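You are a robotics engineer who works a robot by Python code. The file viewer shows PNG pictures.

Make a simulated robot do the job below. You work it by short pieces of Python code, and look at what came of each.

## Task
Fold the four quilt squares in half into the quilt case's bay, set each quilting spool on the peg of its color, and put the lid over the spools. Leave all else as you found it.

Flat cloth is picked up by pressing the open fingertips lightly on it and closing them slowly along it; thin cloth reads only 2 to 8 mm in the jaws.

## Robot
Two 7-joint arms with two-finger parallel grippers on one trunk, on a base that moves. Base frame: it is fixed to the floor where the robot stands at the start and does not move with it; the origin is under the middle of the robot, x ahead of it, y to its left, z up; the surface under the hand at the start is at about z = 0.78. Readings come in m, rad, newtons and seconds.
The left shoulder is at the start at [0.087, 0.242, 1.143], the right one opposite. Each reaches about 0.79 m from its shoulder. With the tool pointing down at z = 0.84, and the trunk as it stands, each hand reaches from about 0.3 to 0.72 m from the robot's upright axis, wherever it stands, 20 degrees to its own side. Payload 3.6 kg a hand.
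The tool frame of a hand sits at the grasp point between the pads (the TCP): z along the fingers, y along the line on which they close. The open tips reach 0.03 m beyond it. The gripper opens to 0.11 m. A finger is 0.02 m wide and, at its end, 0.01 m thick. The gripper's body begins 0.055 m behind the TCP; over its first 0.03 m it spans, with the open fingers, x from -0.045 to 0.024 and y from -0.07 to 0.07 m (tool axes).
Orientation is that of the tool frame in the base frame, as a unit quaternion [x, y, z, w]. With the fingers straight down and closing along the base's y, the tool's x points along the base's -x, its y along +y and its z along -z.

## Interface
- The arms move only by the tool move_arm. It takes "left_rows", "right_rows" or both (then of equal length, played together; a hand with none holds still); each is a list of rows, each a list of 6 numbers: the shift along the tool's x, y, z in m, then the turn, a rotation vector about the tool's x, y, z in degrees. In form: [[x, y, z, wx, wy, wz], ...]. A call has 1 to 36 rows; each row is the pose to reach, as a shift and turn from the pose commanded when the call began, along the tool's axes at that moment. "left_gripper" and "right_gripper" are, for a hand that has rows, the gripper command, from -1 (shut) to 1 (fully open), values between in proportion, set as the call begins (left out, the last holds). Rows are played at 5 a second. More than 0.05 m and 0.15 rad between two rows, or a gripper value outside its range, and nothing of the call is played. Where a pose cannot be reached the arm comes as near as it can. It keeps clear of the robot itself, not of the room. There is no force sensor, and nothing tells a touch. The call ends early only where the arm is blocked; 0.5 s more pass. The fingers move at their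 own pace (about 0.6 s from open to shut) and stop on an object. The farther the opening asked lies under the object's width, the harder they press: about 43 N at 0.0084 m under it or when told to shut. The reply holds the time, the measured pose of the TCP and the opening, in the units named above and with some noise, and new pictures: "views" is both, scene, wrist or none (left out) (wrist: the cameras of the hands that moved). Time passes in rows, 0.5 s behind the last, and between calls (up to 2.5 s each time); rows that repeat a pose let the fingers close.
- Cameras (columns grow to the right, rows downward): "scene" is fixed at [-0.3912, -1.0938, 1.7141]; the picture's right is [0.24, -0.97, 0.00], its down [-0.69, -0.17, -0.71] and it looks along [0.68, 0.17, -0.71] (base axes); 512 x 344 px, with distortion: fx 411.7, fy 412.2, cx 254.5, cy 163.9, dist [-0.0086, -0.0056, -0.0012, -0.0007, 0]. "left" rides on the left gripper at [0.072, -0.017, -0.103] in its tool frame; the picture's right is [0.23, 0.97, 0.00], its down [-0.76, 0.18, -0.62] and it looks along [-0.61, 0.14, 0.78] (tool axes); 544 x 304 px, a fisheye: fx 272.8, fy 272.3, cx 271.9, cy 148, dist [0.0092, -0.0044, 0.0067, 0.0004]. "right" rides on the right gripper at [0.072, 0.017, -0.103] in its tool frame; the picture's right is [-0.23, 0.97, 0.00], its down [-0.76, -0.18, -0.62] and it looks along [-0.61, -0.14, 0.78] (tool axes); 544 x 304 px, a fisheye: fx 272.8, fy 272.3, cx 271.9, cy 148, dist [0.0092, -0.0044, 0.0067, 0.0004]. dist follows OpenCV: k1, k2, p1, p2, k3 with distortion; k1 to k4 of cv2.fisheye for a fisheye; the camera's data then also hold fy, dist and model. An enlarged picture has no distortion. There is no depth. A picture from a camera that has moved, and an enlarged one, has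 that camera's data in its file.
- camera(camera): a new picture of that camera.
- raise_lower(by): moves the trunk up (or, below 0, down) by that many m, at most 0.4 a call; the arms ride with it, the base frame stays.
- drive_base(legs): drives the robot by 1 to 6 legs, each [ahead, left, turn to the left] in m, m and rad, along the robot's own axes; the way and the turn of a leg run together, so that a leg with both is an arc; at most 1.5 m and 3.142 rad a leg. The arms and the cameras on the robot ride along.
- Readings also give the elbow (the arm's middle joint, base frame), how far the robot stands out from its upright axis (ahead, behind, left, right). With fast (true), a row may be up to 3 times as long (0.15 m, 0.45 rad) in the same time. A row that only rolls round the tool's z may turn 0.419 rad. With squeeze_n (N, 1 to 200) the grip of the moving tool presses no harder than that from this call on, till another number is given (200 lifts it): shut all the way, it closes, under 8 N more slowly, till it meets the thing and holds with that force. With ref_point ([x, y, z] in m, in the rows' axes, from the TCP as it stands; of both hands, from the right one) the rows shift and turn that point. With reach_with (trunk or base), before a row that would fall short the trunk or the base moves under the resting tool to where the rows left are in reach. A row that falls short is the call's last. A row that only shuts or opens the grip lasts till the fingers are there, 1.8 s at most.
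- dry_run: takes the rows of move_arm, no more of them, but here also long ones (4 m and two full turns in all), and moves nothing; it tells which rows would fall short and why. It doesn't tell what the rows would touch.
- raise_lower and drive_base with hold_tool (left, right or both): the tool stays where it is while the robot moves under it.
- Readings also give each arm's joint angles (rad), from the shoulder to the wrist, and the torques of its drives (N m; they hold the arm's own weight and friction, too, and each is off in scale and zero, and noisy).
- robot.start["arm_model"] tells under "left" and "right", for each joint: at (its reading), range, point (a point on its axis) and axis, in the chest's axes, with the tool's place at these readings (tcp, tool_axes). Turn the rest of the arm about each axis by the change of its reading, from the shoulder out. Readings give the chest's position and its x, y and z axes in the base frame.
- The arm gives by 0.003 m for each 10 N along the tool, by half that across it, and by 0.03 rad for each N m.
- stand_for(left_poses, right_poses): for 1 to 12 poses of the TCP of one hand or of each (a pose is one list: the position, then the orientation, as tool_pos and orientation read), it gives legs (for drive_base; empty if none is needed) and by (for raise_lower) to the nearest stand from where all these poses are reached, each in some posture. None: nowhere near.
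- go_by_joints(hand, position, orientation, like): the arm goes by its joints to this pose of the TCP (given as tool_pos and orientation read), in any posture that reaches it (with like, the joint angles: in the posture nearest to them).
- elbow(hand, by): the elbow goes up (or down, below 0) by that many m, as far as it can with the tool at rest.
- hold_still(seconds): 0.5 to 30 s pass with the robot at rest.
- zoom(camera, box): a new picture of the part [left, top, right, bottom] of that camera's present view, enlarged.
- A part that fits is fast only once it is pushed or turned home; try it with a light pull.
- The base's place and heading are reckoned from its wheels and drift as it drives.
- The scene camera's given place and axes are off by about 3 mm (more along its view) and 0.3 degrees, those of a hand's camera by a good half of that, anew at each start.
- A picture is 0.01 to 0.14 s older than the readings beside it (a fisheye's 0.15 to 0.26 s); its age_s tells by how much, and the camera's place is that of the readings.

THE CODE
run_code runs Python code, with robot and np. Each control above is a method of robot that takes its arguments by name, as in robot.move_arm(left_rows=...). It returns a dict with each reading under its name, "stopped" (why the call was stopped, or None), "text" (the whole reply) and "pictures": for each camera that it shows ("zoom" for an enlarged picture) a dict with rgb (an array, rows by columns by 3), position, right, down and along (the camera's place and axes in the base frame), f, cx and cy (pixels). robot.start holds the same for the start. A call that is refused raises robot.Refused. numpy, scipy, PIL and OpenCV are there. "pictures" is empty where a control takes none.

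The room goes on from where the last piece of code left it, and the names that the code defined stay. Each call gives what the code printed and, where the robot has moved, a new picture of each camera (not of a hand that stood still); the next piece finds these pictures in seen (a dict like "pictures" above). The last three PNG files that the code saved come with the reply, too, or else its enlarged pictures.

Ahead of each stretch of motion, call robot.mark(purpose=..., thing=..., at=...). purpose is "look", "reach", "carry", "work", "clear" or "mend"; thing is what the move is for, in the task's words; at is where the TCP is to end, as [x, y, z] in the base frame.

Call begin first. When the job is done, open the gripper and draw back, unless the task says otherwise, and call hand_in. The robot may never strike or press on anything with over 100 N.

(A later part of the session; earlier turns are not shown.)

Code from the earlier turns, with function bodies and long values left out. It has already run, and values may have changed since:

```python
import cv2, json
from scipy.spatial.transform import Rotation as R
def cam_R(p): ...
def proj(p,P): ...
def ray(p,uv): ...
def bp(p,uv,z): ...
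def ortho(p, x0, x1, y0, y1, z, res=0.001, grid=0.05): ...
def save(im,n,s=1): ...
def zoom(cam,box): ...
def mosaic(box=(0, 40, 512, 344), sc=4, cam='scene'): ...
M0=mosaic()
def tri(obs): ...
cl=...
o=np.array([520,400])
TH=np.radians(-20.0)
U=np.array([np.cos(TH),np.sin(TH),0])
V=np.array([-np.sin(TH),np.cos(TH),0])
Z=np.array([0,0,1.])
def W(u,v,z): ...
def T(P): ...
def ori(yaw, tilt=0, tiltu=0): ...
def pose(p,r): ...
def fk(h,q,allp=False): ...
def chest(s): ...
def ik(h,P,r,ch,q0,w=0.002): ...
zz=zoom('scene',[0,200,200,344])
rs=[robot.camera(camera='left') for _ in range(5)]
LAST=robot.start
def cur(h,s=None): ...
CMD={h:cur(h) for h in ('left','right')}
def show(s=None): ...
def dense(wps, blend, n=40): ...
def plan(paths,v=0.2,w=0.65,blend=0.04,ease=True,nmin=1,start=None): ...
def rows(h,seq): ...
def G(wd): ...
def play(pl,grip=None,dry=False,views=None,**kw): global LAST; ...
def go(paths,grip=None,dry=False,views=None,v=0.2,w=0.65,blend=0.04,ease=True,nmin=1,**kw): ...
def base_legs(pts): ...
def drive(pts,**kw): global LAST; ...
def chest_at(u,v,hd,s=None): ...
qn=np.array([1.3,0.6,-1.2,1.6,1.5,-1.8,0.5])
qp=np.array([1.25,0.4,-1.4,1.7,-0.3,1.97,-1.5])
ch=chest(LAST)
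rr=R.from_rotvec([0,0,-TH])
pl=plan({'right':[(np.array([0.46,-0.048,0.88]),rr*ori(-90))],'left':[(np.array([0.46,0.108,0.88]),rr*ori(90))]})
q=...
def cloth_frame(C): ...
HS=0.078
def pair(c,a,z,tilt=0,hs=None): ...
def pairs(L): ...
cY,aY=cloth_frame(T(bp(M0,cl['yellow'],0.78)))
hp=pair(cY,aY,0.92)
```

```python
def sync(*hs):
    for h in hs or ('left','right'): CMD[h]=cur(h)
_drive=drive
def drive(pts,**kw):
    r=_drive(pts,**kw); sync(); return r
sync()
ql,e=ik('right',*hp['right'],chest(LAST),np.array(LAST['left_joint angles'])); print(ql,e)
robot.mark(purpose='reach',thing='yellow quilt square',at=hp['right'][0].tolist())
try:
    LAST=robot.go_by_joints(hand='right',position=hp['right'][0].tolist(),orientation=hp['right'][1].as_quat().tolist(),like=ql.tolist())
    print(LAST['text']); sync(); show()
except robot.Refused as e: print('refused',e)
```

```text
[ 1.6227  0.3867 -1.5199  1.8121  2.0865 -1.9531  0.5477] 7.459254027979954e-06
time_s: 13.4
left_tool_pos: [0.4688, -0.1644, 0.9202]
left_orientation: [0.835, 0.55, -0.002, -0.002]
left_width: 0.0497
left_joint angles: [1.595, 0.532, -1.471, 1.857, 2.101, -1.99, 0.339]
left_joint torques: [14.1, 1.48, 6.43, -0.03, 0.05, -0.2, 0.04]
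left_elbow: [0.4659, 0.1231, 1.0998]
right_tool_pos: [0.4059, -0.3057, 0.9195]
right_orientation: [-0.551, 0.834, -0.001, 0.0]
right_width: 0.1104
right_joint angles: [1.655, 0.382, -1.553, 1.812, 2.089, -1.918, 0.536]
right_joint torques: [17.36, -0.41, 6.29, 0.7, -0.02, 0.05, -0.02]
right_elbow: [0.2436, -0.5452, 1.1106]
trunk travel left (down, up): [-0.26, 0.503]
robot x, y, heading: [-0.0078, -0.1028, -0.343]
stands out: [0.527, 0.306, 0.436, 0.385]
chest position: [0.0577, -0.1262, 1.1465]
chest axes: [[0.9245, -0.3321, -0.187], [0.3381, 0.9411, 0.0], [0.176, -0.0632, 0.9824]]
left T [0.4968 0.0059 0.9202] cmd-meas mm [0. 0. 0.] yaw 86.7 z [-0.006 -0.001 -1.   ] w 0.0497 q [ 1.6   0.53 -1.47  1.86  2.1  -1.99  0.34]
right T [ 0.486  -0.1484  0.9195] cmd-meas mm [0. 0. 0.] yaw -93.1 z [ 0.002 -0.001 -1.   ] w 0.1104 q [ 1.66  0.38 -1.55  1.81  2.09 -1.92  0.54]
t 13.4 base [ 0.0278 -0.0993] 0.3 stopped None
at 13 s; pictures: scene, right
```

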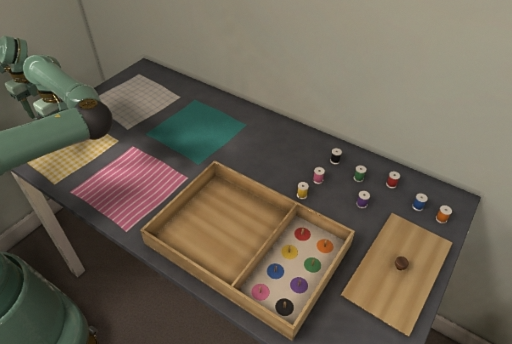

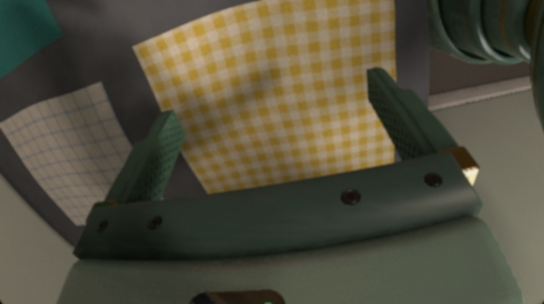

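```python
def orthoT(p,u0,u1,v0,v1,z,res=0.0006,grid=0.05,marks=()):
    us=np.arange(u1,u0,-res); vs=np.arange(v1,v0,-res)
    A,B=np.meshgrid(us,vs,indexing='ij'); P=A[...,None]*U+B[...,None]*V+z*Z
    uv=proj(p,P).astype(np.float32)
    behind=((P-np.array(p['position']))@np.array(p['along']))<0.01; uv[behind]=-10
    im=cv2.remap(np.ascontiguousarray(p['rgb']),uv[...,0],uv[...,1],cv2.INTER_CUBIC)
    if grid:
        for x in np.arange(np.ceil(u0/grid)*grid,u1,grid):
            r=int(round((u1-x)/res)); cv2.putText(im,'%.2f'%x,(1,r+4),0,0.35,(255,255,0),1)
            for y in np.arange(np.ceil(v0/grid)*grid,v1,grid):
                c=int(round((v1-y)/res)); cv2.circle(im,(c,r),1,(0,255,255),-1)
        for y in np.arange(np.ceil(v0/grid)*grid,v1,grid):
            c=int(round((v1-y)/res)); cv2.putText(im,'%.2f'%y,(c-16,12),0,0.35,(255,255,0),1)
    for m in marks: cv2.drawMarker(im,(int(round((v1-m[1])/res)),int(round((u1-m[0])/res))),(255,0,0),cv2.MARKER_CROSS,10,1)
    return im
def cam(c): return robot.camera(camera=c)['pictures'][c]
pL,pR=cam('left'),cam('right')
CY=T(bp(M0,cl['yellow'],0.78))
a=orthoT(pL,0.3,0.72,-0.24,0.1,0.78,marks=CY); b=orthoT(pR,0.3,0.72,-0.24,0.1,0.78,marks=CY)
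save(np.hstack([a,b]),'o.png')
print(T(bp(pL,[(413.5,28.5),(474,36)],0.78)),T(bp(pR,[(133,46),(102,82)],0.78)))
```

```text
[[0.6259 0.0539 0.78  ]
 [0.701  0.072  0.78  ]] [[ 0.6135 -0.1965  0.78  ]
 [ 0.6714 -0.1763  0.78  ]]
at 13 s; pictures: o.png
```

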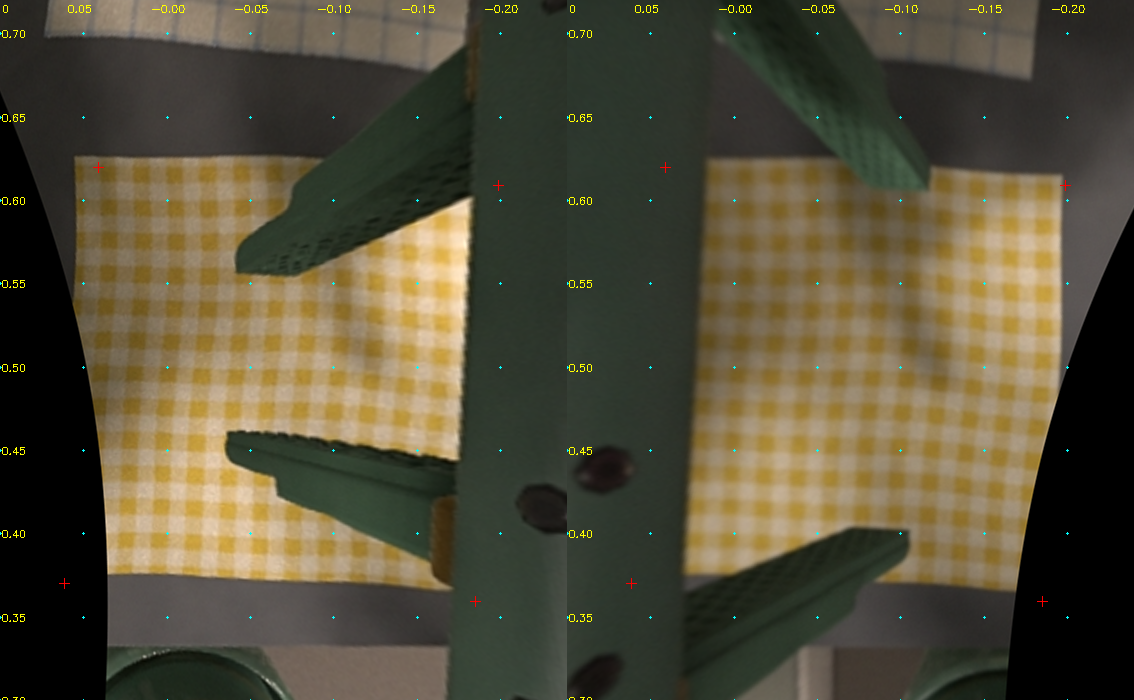

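```python
def stereo_z(p1,p2,u,v,half=0.02,zs=np.arange(0.772,0.795,0.0005),dus=np.arange(-0.004,0.0041,0.001)):
    best=(-2,0,0)
    for z in zs:
        a=orthoT(p1,u-half,u+half,v-half,v+half,z,0.001,0).astype(float)[:38,:38,2]; a=(a-a.mean())/a.std()
        for du in dus:
            b=orthoT(p2,u-half+du,u+half+du,v-half,v+half,z,0.001,0).astype(float)[:38,:38,2]; b=(b-b.mean())/b.std()
            c=(a*b).mean()
            if c>best[0]: best=(round(c,2),round(z,4),round(du,4))
    return best
for u in (0.49,0.52):
    for v in (-0.02,-0.05,-0.08,-0.11,-0.14): print(u,v,stereo_z(pL,pR,u,v))
```

```text
0.49 -0.02 (np.float64(0.98), np.float64(0.779), np.float64(0.0))
0.49 -0.05 (np.float64(0.98), np.float64(0.779), np.float64(-0.001))
0.49 -0.08 (np.float64(0.99), np.float64(0.779), np.float64(-0.001))
0.49 -0.11 (np.float64(0.99), np.float64(0.779), np.float64(-0.001))
0.49 -0.14 (np.float64(0.99), np.float64(0.7795), np.float64(-0.001))
0.52 -0.02 (np.float64(0.98), np.float64(0.7785), np.float64(0.0))
0.52 -0.05 (np.float64(0.98), np.float64(0.7945), np.float64(-0.002))
0.52 -0.08 (np.float64(0.98), np.float64(0.779), np.float64(-0.001))
0.52 -0.11 (np.float64(0.98), np.float64(0.779), np.float64(-0.001))
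0.52 -0.14 (np.float64(0.99), np.float64(0.7795), np.float64(-0.001))
at 13 s; pictures: none, as the robot has not moved
```

```python
cY,aY=np.array([0.496,-0.068]),-3.1
def cat(*pls): return {h:sum([p[h] for p in pls],[]) for h in pls[0]}
def ends(pl): return {h:pl[h][-1] for h in pl}
def touch_plan(c,a,zc,pre=()):
    p1=plan(pairs(list(pre)+[pair(c,a,zc+0.012)]),v=0.18)
    p2=plan(pairs([pair(c,a,zc)]),v=0.025,ease=False,start=ends(p1))
    return cat(p1,p2)
robot.mark(purpose='reach',thing='yellow quilt square',at=pair(cY,aY,0.8075)['right'][0].tolist())
print(LAST['left_joint torques'],LAST['right_joint torques'])
r=play(touch_plan(cY,aY,0.8075),grip=G(0.05)); show()
print(LAST['left_joint torques'],LAST['right_joint torques'])
```

```text
[14.1, 1.48, 6.43, -0.03, 0.05, -0.2, 0.04] [17.36, -0.41, 6.29, 0.7, -0.02, 0.05, -0.02]
left T [0.5002 0.0117 0.8124] cmd-meas mm [ 0.  -1.8 -4.9] yaw 86.7 z [-0.     0.003 -1.   ] w 0.0497 q [ 1.32  0.51 -1.47  1.74  1.76 -1.85  0.18]
right T [ 0.4922 -0.1459  0.8109] cmd-meas mm [-0.4 -0.  -3.4] yaw -93.3 z [ 0.002 -0.001 -1.   ] w 0.0501 q [ 1.41  0.35 -1.59  1.67  1.78 -1.77  0.38]
t 15.2 base [ 0.0278 -0.0993] 0.3 stopped None
[10.75, 1.72, 4.15, -0.02, -0.35, -0.22, 0.04] [12.36, -0.11, 3.35, 1.03, 0.07, -0.14, -0.03]
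at 15 s; pictures: scene, right, left
```

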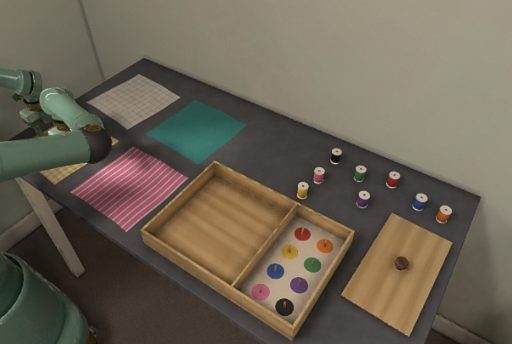

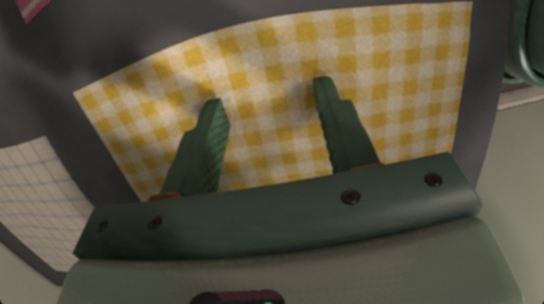

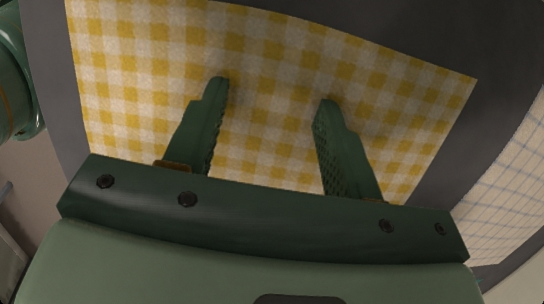

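```python
robot.mark(purpose='work',thing='yellow quilt square',at=cur('right')[0].tolist())
pl={}
for h in ('left','right'):
    p,q=CMD[h]; p=p.copy(); p[2]=cur(h)[0][2]-0.0022; pl[h]=[(p,q)]*6
r=play(pl,grip=-1,squeeze_n=7.5); show()
```

```text
left T [0.5008 0.0112 0.8115] cmd-meas mm [-0.6 -1.3 -1.3] yaw 86.7 z [-0.     0.003 -1.   ] w 0.0298 q [ 1.32  0.51 -1.47  1.74  1.76 -1.85  0.18]
right T [ 0.4904 -0.145   0.8113] cmd-meas mm [ 1.4 -0.9 -2.6] yaw -93.3 z [ 0.001  0.004 -1.   ] w 0.0283 q [ 1.41  0.35 -1.59  1.68  1.78 -1.77  0.39]
t 16.9 base [ 0.0278 -0.0993] 0.3 stopped None
at 17 s; pictures: scene, right, left
```

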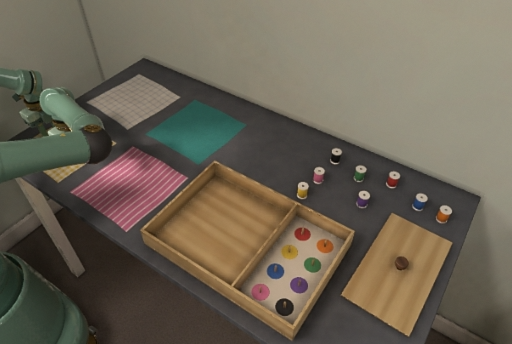

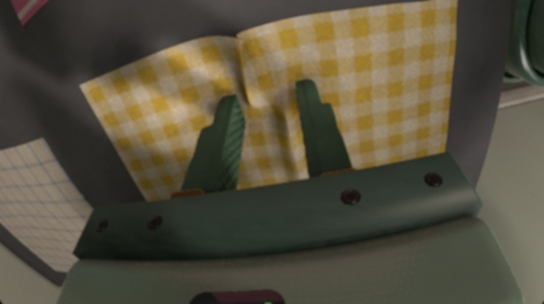

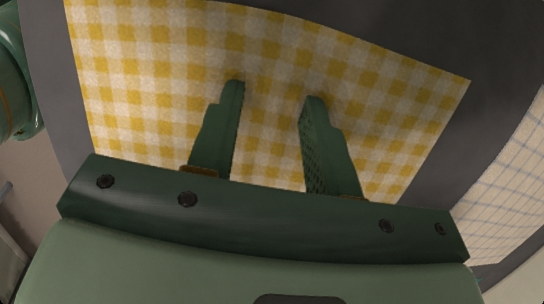

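```python
a=zoom('left',[150,0,400,200]); b=zoom('right',[150,0,400,200])
save(np.hstack([a['rgb'],b['rgb']]),'z.png')
pL,pR=cam('left'),cam('right')
a=orthoT(pL,0.34,0.66,-0.22,0.08,0.779); b=orthoT(pR,0.34,0.66,-0.22,0.08,0.779)
save(np.hstack([a,b]),'o.png')
print(LAST['left_joint torques'],LAST['right_joint torques'])
```

```text
[12.46, 1.11, 4.94, 1.29, 0.0, -0.09, 0.06] [15.26, -0.8, 4.98, 1.12, -0.08, -0.05, -0.03]
at 17 s; pictures: z.png, o.png
```

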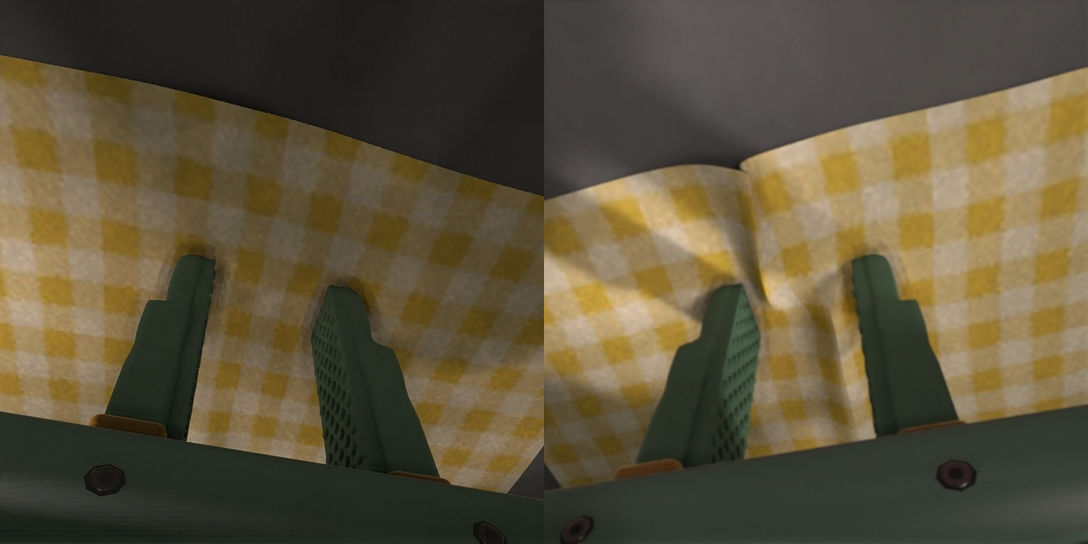

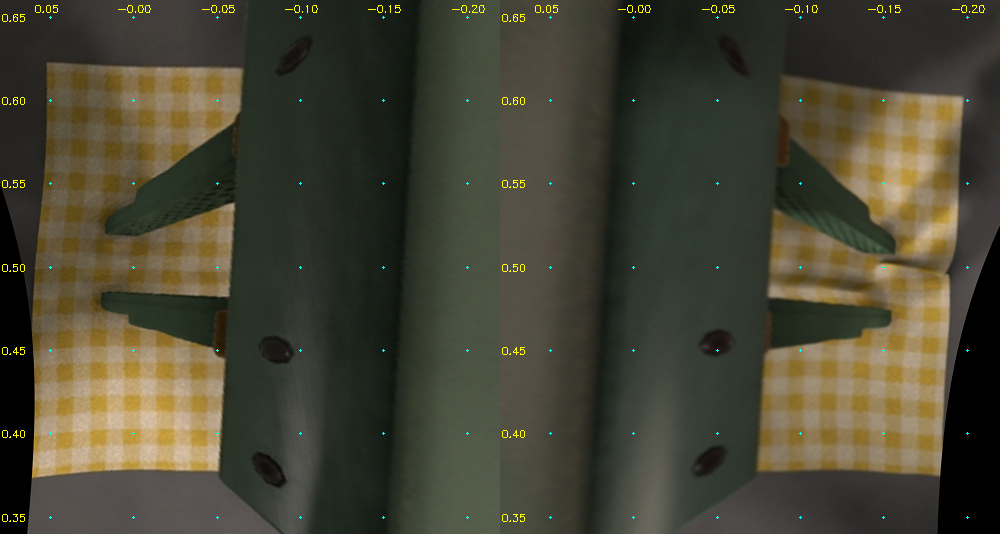

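```python
a=zoom('left',[150,0,400,200]); b=zoom('right',[150,0,400,200])
save(np.hstack([a['rgb'],b['rgb']]),'z.png')
r=robot.camera(camera='left'); print(r['text'],r['taken'],r['pictures']['left']['position'],r['pictures']['left']['age_s'])
```

```text
taken  [ 0.4871 -0.0898  0.9146] 0.19
at 17 s; pictures: z.png
```

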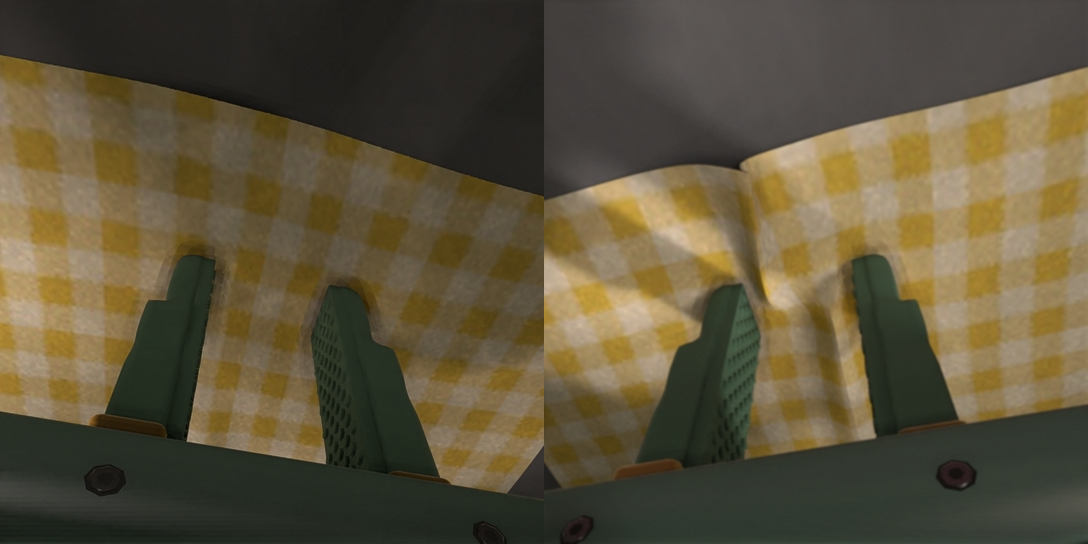

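```python
pl={}
for h,dz in (('left',-0.0015),('right',0)):
    p,q=CMD[h]; p=p+[0,0,dz]; pl[h]=[(p,q)]*5
r=play(pl); show()
a=zoom('left',[150,0,400,200]); b=zoom('right',[150,0,400,200])
save(np.hstack([a['rgb'],b['rgb']]),'z.png')
```

```text
left T [0.5006 0.0105 0.8115] cmd-meas mm [-0.4 -0.7 -2.8] yaw 86.9 z [ 0.  0. -1.] w 0.0022 q [ 1.32  0.51 -1.46  1.74  1.76 -1.85  0.18]
right T [ 0.4906 -0.145   0.8114] cmd-meas mm [ 1.2 -0.9 -2.7] yaw -93.0 z [-0.005  0.004 -1.   ] w 0.0091 q [ 1.41  0.35 -1.59  1.67  1.78 -1.77  0.38]
t 18.6 base [ 0.0278 -0.0993] 0.3 stopped None
at 19 s; pictures: scene, right, left, z.png
```

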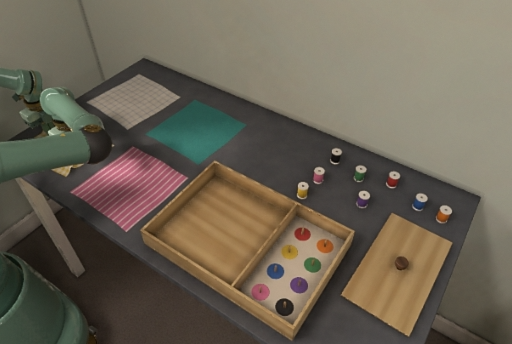

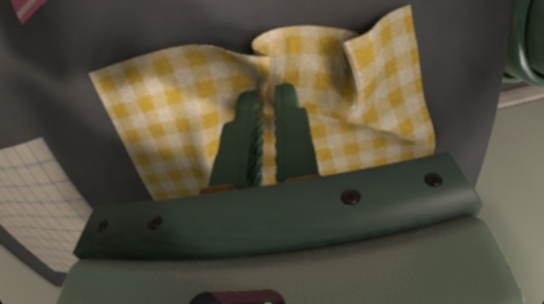

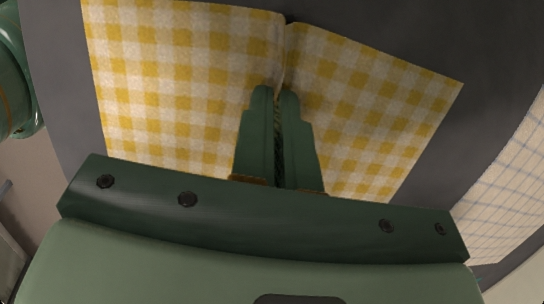

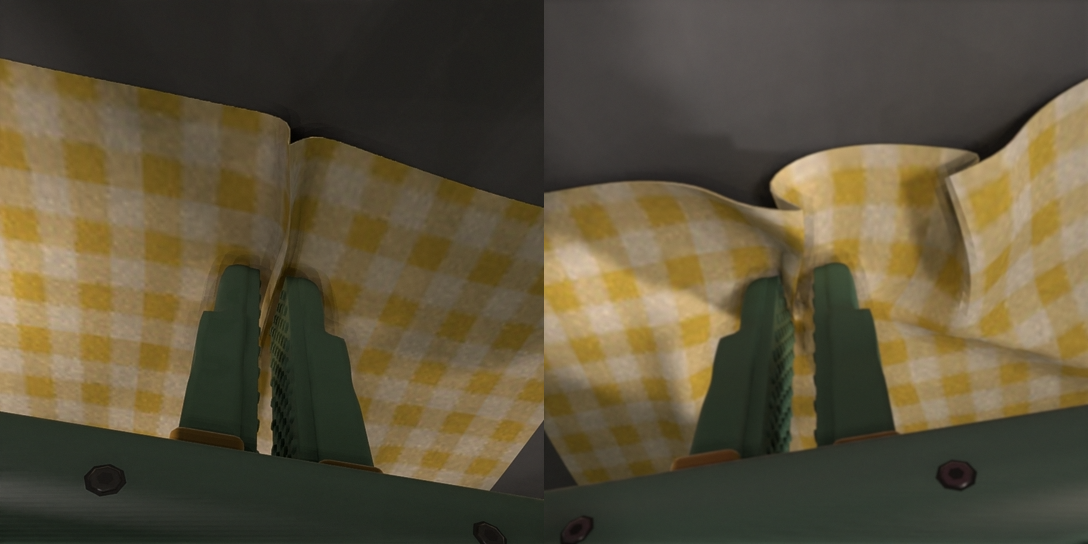

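```python
robot.mark(purpose='work',thing='yellow quilt square',at=pair(cY,aY,0.96)['right'][0].tolist())
p0={h:[CMD[h]]*2 for h in CMD}
p1=plan(pairs([pair(cY,aY,0.83)]),v=0.04,ease=False)
p2=plan(pairs([pair(cY,aY,0.965)]),v=0.1,start=ends(p1))
r=play(cat(p0,p1,p2),grip=-1,squeeze_n=20); show()
zs=zoom('scene',[0,60,150,200])
```

```text
left T [0.4997 0.0079 0.9632] cmd-meas mm [0.5 2.  1.8] yaw 86.9 z [ 0.001 -0.006 -1.   ] w 0.0019 q [ 1.68  0.54 -1.44  1.86  2.22 -2.05  0.38]
right T [ 0.4913 -0.1464  0.9651] cmd-meas mm [ 0.5  0.5 -0.1] yaw -93.3 z [ 0.001  0.002 -1.   ] w 0.007 q [ 1.76  0.37 -1.53  1.79  2.22 -1.96  0.55]
t 22.0 base [ 0.0278 -0.0993] 0.3 stopped None
at 22 s; pictures: scene, right, left, 078_zoom.png
```

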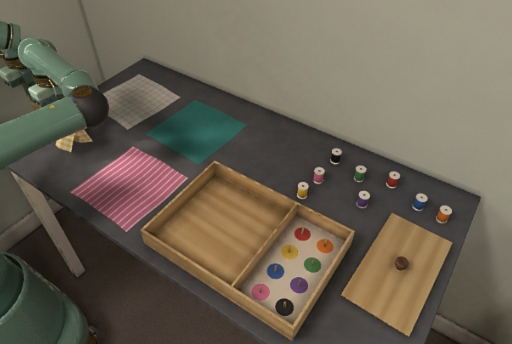

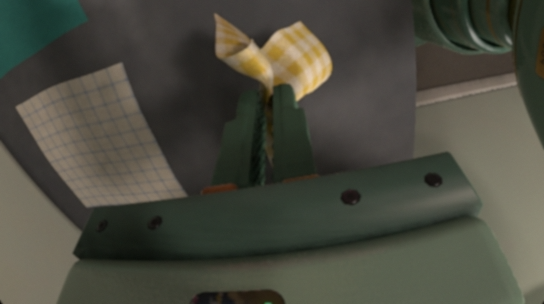

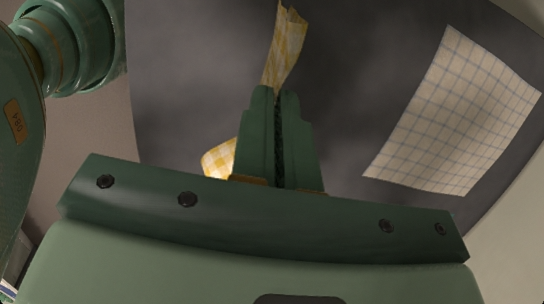

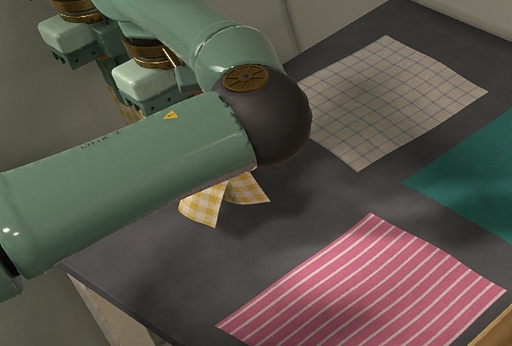

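```python
a=zoom('left',[190,0,370,190]); b=zoom('right',[180,0,360,180])
save(np.hstack([a['rgb'],b['rgb']]),'z.png')
zs=zoom('scene',[35,105,115,165])
```

```text
at 23 s; pictures: z.png
```

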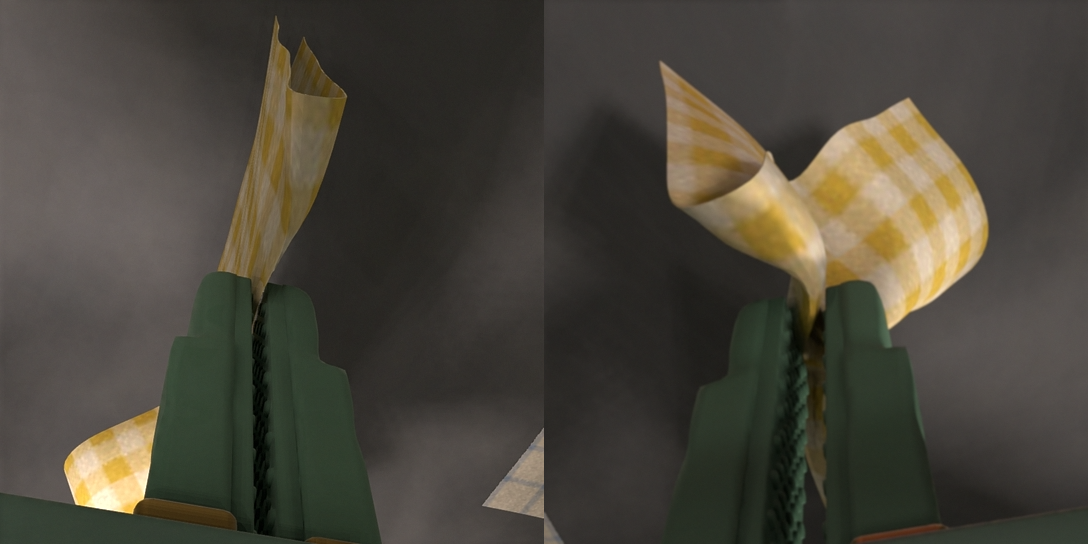

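```python
zs=zoom('scene',[35,105,115,165]); save(zs['rgb'],'s.png',2)
b=zoom('right',[210,0,340,130]); save(b['rgb'],'r.png',1.5)
```

```text
at 23 s; pictures: s.png, r.png
```

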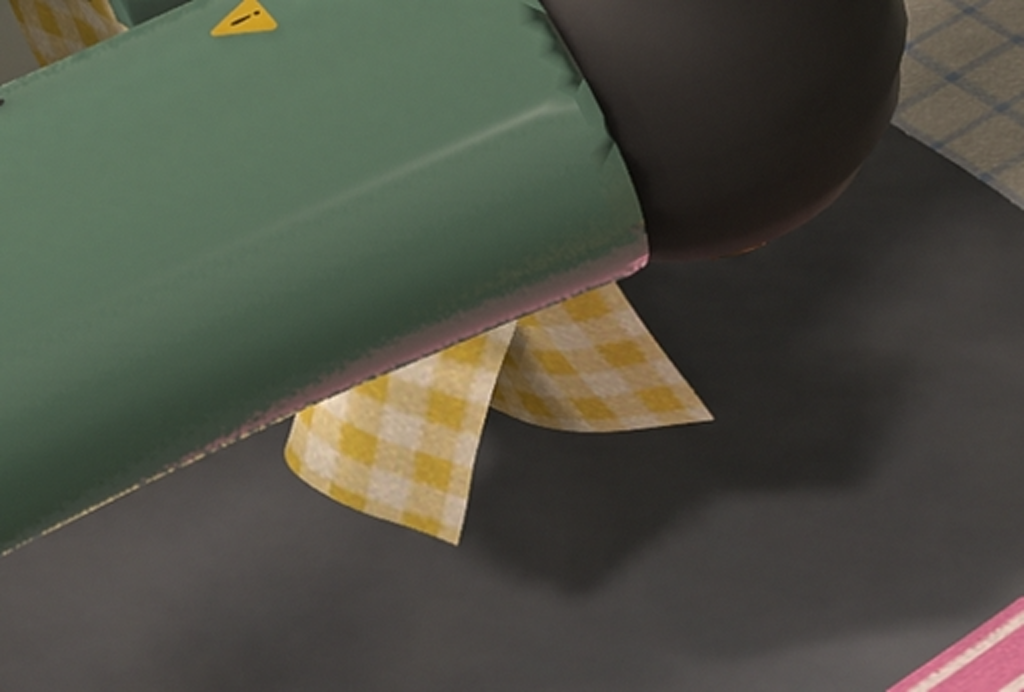

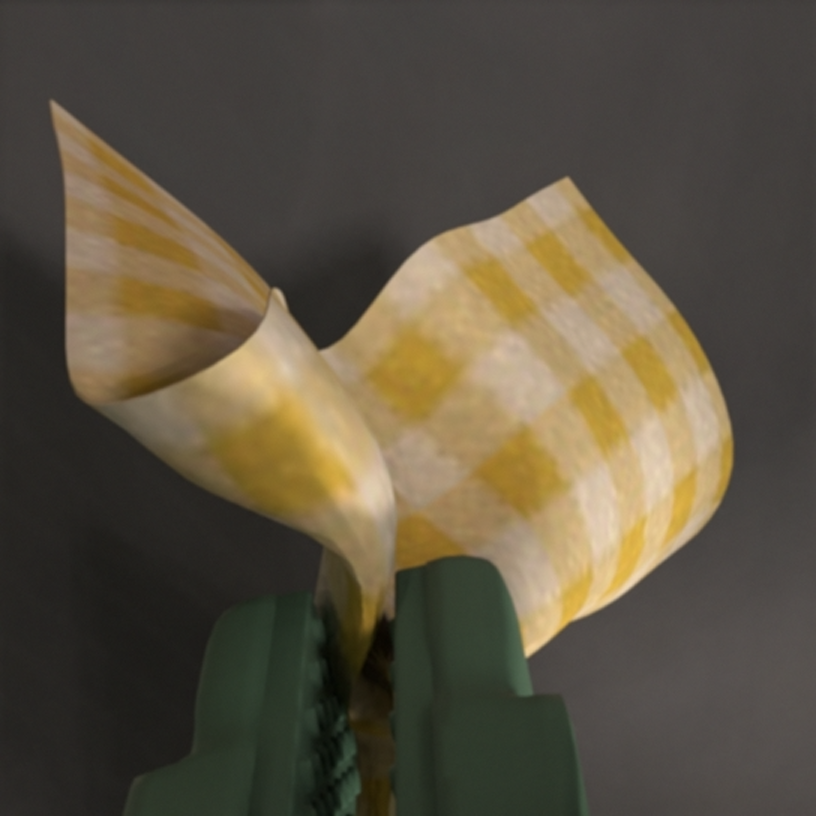

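```python
def pair_tip(c,a,zt,tilt=0,hs=None):
    d=pair(c,a,zt,tilt,hs); return {h:(p-0.03*r.as_matrix()[:,2],r) for h,(p,r) in d.items()}
ch=chest_at(-0.02,-0.7115,0); q=np.array(LAST['right_joint angles'])
for u,zt,tl in [(0.31,0.93,0),(0.39,0.885,-10),(0.44,0.85,-20),(0.495,0.80,-25),(0.62,0.80,-10)]:
    q,e=ik('right',*pair_tip((u,-0.7115),0,zt,tl)['right'],ch,q); print(q,round(e,4))
robot.mark(purpose='carry',thing='yellow quilt square',at=pair_tip((0.31,-0.7115),0,0.93)['right'][0].tolist())
r=go(pairs([pair_tip((0.358,-0.099),0.3,0.935)]),v=0.15); show()
r=drive([(-0.02,-0.7115,0)]); show()
```

```text
[ 1.7987  0.4917 -1.5889  2.3239  2.1977 -1.8773  0.8582] 0.0
[ 1.6303  0.4724 -1.5611  1.8924  2.2486 -1.9347  0.4759] 0.0
[ 1.5463  0.3542 -1.5458  1.4672  2.3732 -2.0357  0.2285] 0.0
[ 1.4624  0.1395 -1.5192  0.9089  2.367  -2.1212 -0.0652] 0.0
[ 1.5482 -0.1718 -1.6277  0.1967  2.1567 -1.7704 -0.6546] 0.0171
left T [ 0.3596 -0.0229  0.9655] cmd-meas mm [-2.   1.9 -0.5] yaw 90.3 z [ 0.003  0.    -1.   ] w 0.0019 q [ 1.78  0.49 -1.55  2.32  2.23 -1.93  0.89]
right T [ 0.36   -0.1743  0.9628] cmd-meas mm [-1.6 -2.7  2.2] yaw -89.9 z [-0.005 -0.004 -1.   ] w 0.0069 q [ 1.81  0.49 -1.58  2.32  2.22 -1.88  0.86]
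t 25.2 base [ 0.0278 -0.0993] 0.3 stopped None
left T [ 0.3067 -0.6558  0.9643] cmd-meas mm [0. 0. 0.] yaw 88.9 z [ 0.003 -0.002 -1.   ] w 0.0019 q [ 1.78  0.49 -1.55  2.32  2.23 -1.93  0.89]
right T [ 0.3032 -0.8115  0.9641] cmd-meas mm [0. 0. 0.] yaw -91.2 z [-0.006 -0.001 -1.   ] w 0.007 q [ 1.81  0.49 -1.58  2.32  2.22 -1.88  0.86]
t 29.4 base [-0.027  -0.7253] -1.1 stopped None
at 30 s; pictures: scene, right, left
```

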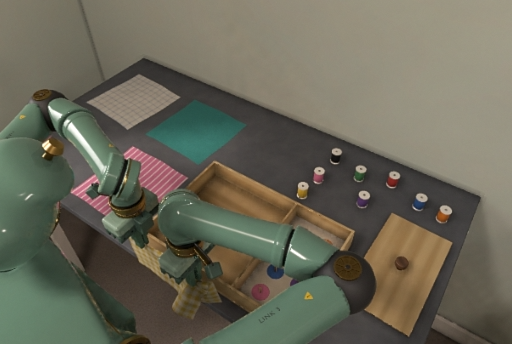

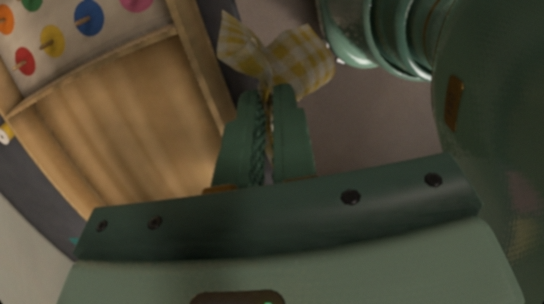

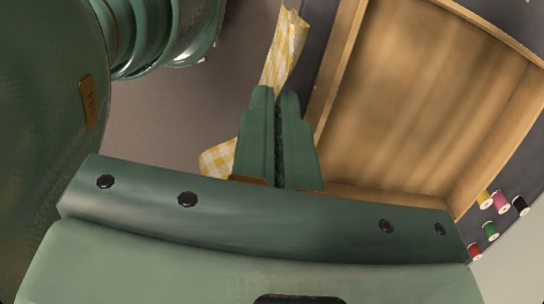

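```python
pL,pR=cam('left'),cam('right')
RIM=[(0.3615,-0.5644),(0.6695,-0.5662),(0.3681,-0.8519),(0.6629,-0.8527),(0.3675,-0.5691),(0.6628,-0.5715)]
a=orthoT(pL,0.28,0.72,-0.92,-0.52,0.84,0.0007,marks=RIM); b=orthoT(pR,0.28,0.72,-0.92,-0.52,0.84,0.0007,marks=RIM)
save(np.hstack([a,b]),'o.png')
zs=zoom('scene',[110,200,260,330]); save(zs['rgb'],'s.png',2)
# bay floor height from inner corner in the start mosaic
for z in (0.784,0.786,0.788,0.79): print(z,T(bp(M0,np.array([(345,146),(100,386),(668,303),(438,598)])+o,z))[:,:2].ravel())
```

```text
0.784 [ 0.6608 -0.5759  0.3916 -0.5753  0.6686 -0.8588  0.3935 -0.8554]
0.786 [ 0.6594 -0.5772  0.3908 -0.5765  0.6672 -0.8595  0.3926 -0.8561]
0.788 [ 0.658  -0.5784  0.3899 -0.5778  0.6658 -0.8601  0.3918 -0.8568]
0.79 [ 0.6566 -0.5797  0.3891 -0.5791  0.6643 -0.8608  0.391  -0.8574]
at 30 s; pictures: o.png, s.png
```

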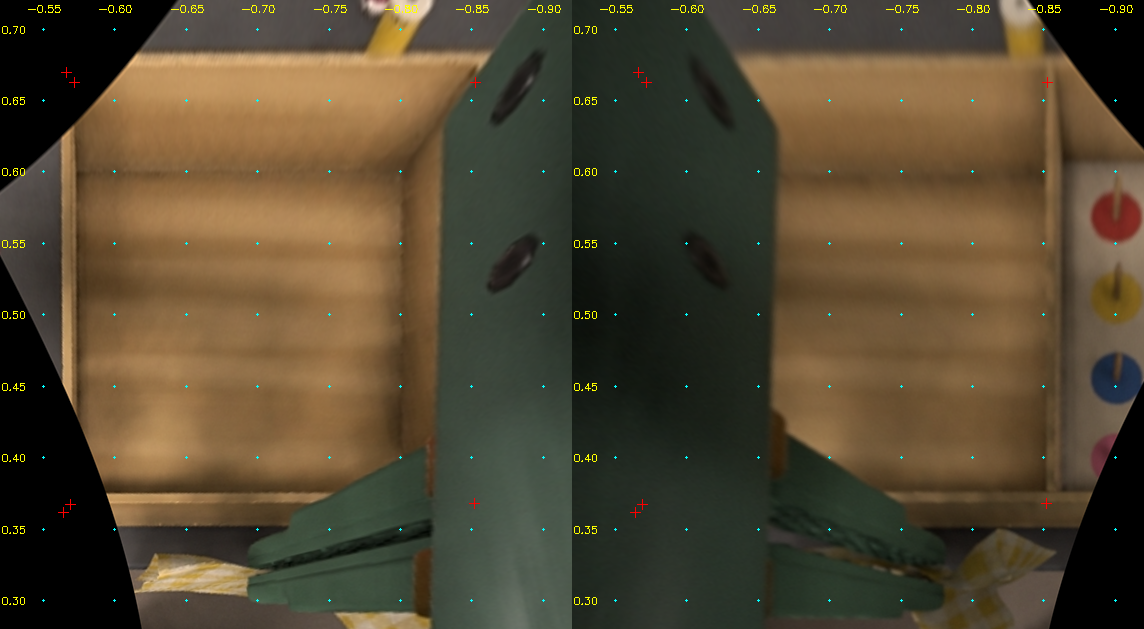

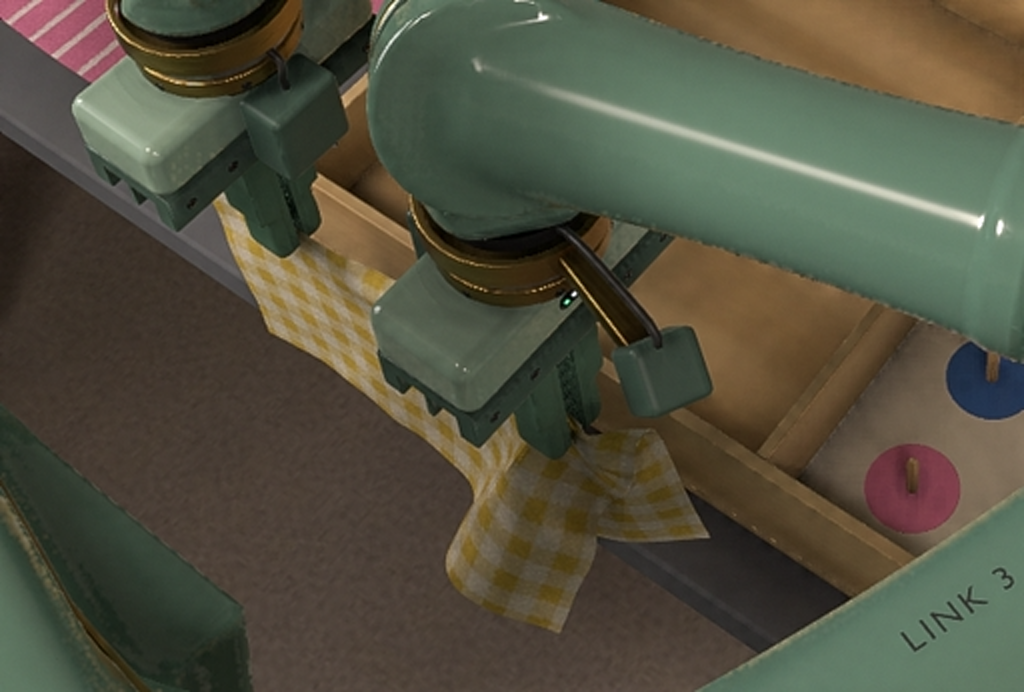

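```python
zs=zoom('scene',[165,262,235,322]); save(zs['rgb'],'s.png',2)
b=zoom('right',[210,0,340,130]); save(b['rgb'],'r.png',1.5)
```

```text
at 30 s; pictures: s.png, r.png
```

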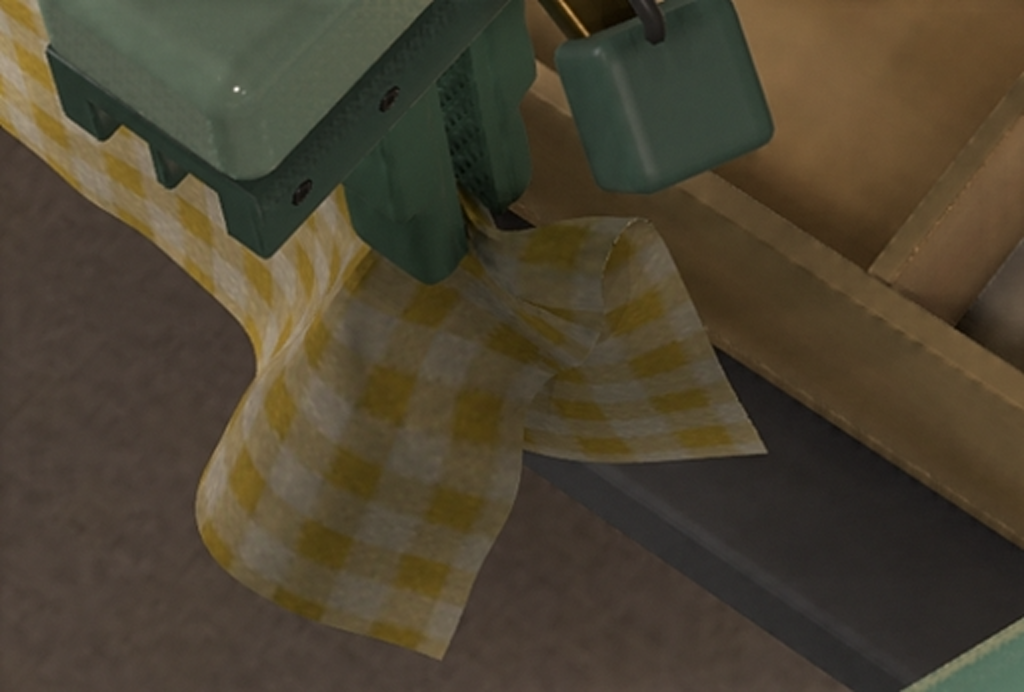

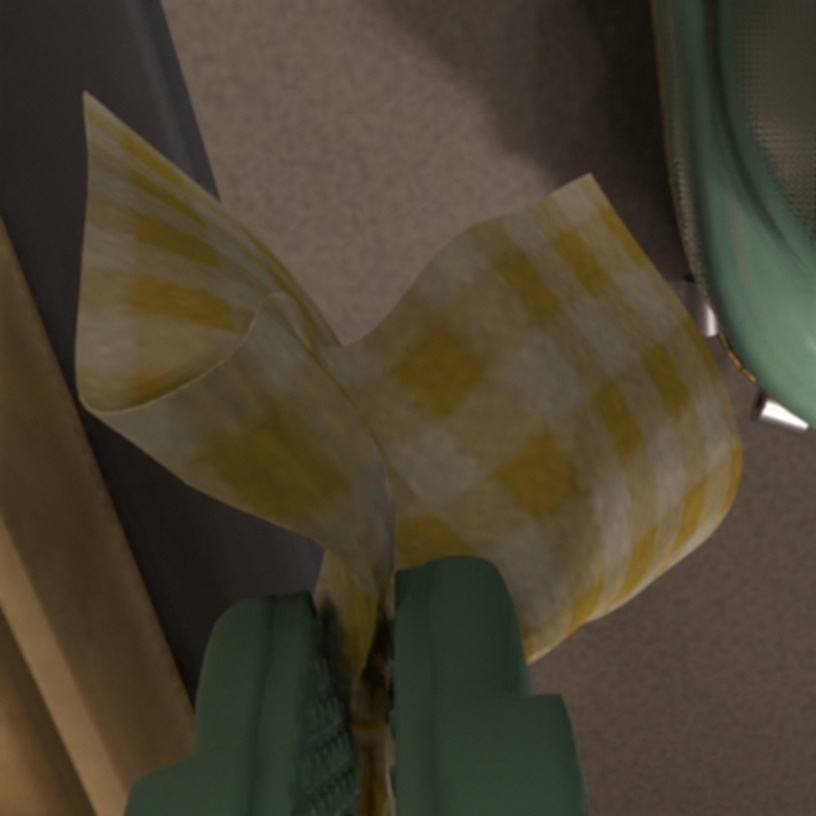

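```python
vb=-0.712
wp=[pair_tip((0.315,vb),0,0.90,0),pair_tip((0.385,vb),0,0.88,-8),pair_tip((0.44,vb),0,0.85,-15),pair_tip((0.475,vb),0,0.82,-20),pair_tip((0.50,vb),0,0.80,-20)]
pl=plan(pairs(wp),v=0.08,blend=0.03)
play(pl,dry=True)
robot.mark(purpose='carry',thing='yellow quilt square',at=wp[-1]['right'][0].tolist())
r=play(pl); show()
zs=zoom('scene',[130,170,300,310]); save(zs['rgb'],'s.png',2)
```

```text
18 rows: every row is in reach
left T [ 0.5097 -0.6367  0.8293] cmd-meas mm [ 0.6  2.7 -1.1] yaw 90.1 z [-0.343  0.004 -0.939] w 0.0019 q [ 1.45  0.26 -1.48  1.08  2.26 -2.06 -0.03]
right T [ 0.511  -0.7893  0.8302] cmd-meas mm [-0.7 -0.7 -2. ] yaw -90.1 z [-0.342 -0.001 -0.94 ] w 0.0015 q [ 1.47  0.09 -1.51  0.9   2.27 -2.05 -0.08]
t 35.1 base [-0.027  -0.7249] -1.1 stopped None
at 35 s; pictures: scene, right, left, s.png
```

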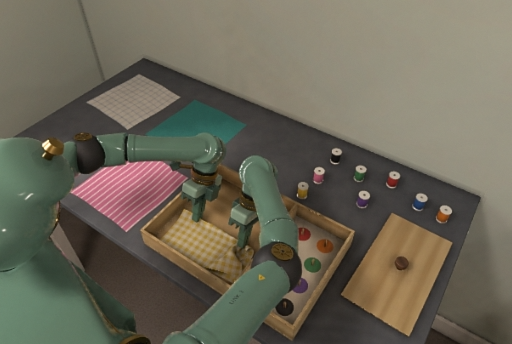

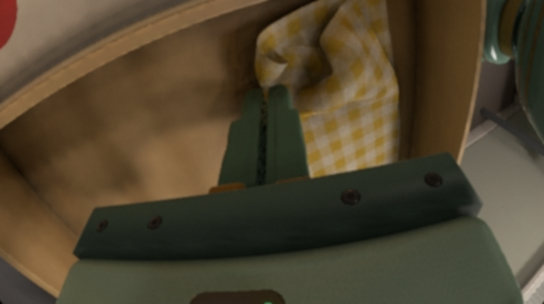

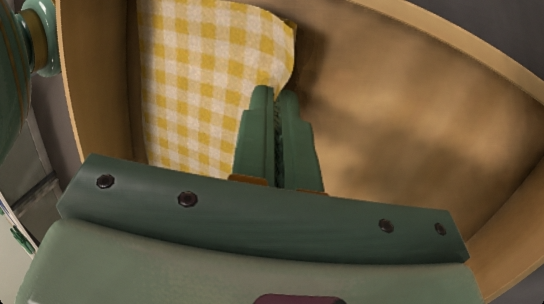

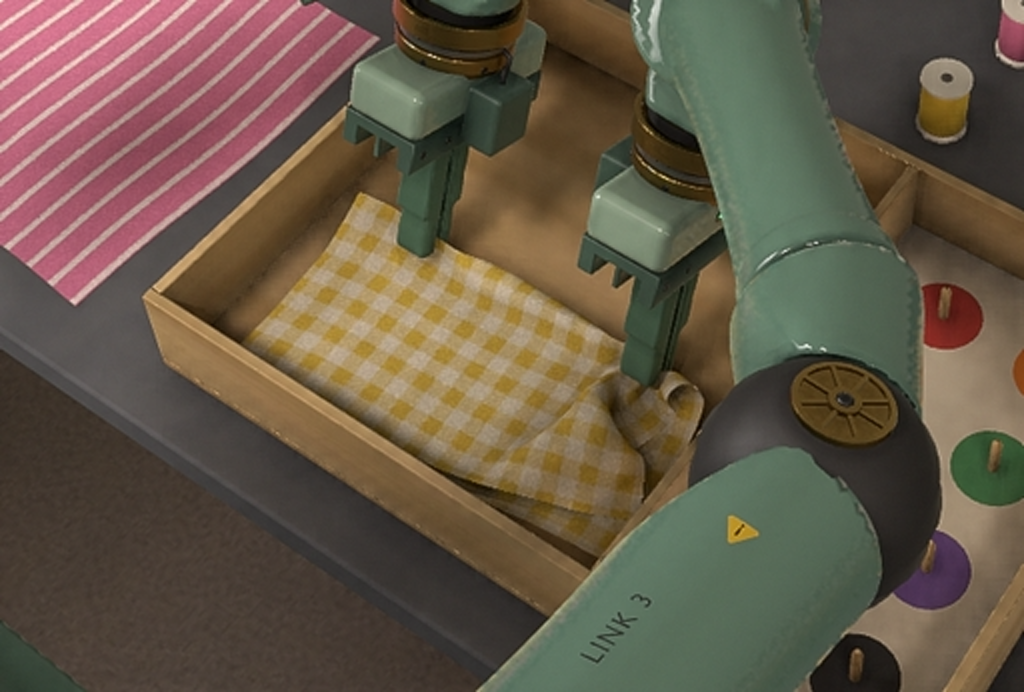

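```python
wp=[pair_tip((0.51,vb),0,0.82,-18),pair_tip((0.47,vb),0,0.905,0,0.1)]
robot.mark(purpose='clear',thing='yellow quilt square',at=wp[-1]['right'][0].tolist())
p0={h:[CMD[h]]*2 for h in CMD}
r=play(cat(p0,plan(pairs(wp),v=0.12)),grip=G(0.032),squeeze_n=200); show()
zs=zoom('scene',[130,190,280,310]); save(zs['rgb'],'s.png',2)
a=zoom('left',[100,0,330,200]); b=zoom('right',[220,0,440,200])
save(np.hstack([a['rgb'],b['rgb']]),'z.png')
```

```text
left T [ 0.4705 -0.6122  0.9348] cmd-meas mm [-0.5  0.2  0.2] yaw 90.0 z [ 0.004  0.002 -1.   ] w 0.0318 q [ 1.64  0.56 -1.48  1.79  2.13 -1.98  0.32]
right T [ 0.4724 -0.8129  0.9356] cmd-meas mm [-2.4  0.9 -0.6] yaw -90.2 z [-0.002  0.001 -1.   ] w 0.0317 q [ 1.67  0.42 -1.52  1.69  2.13 -1.95  0.31]
t 37.6 base [-0.027  -0.7249] -1.1 stopped None
at 38 s; pictures: scene, right, left, s.png, z.png
```

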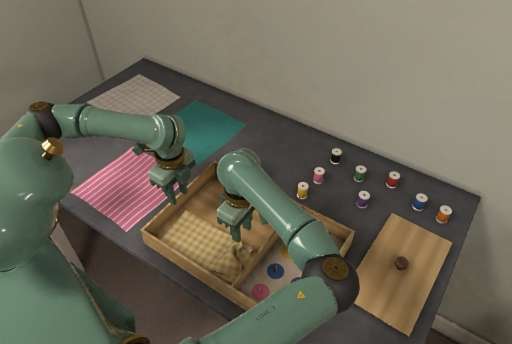

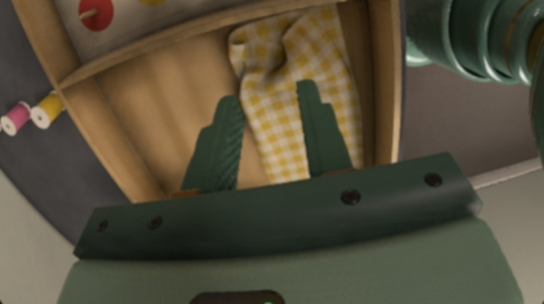

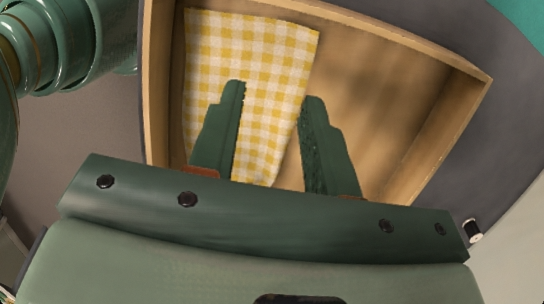

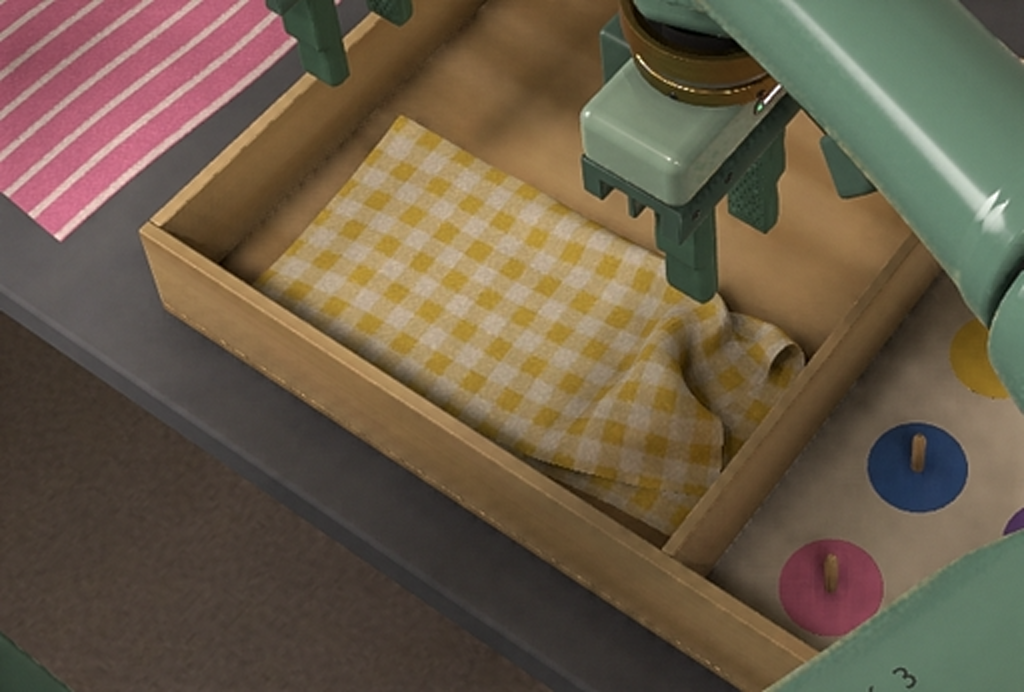

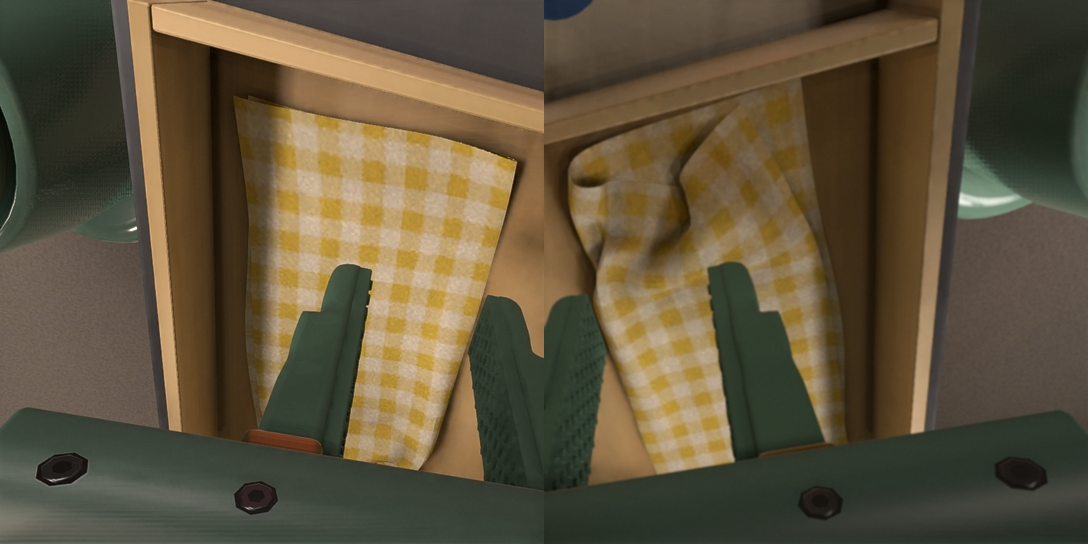

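```python
zs=zoom('scene',[200,230,275,290]); save(zs['rgb'],'s.png',2)
b=zoom('right',[220,0,360,110]); save(b['rgb'],'r.png',1.8)
a=orthoT(b,0.36,0.54,-0.87,-0.73,0.792,0.00025,0.02); c=orthoT(zs,0.36,0.54,-0.87,-0.73,0.792,0.00025,0.02)
save(np.hstack([a,c]),'o.png')
```

```text
at 38 s; pictures: s.png, r.png, o.png
```

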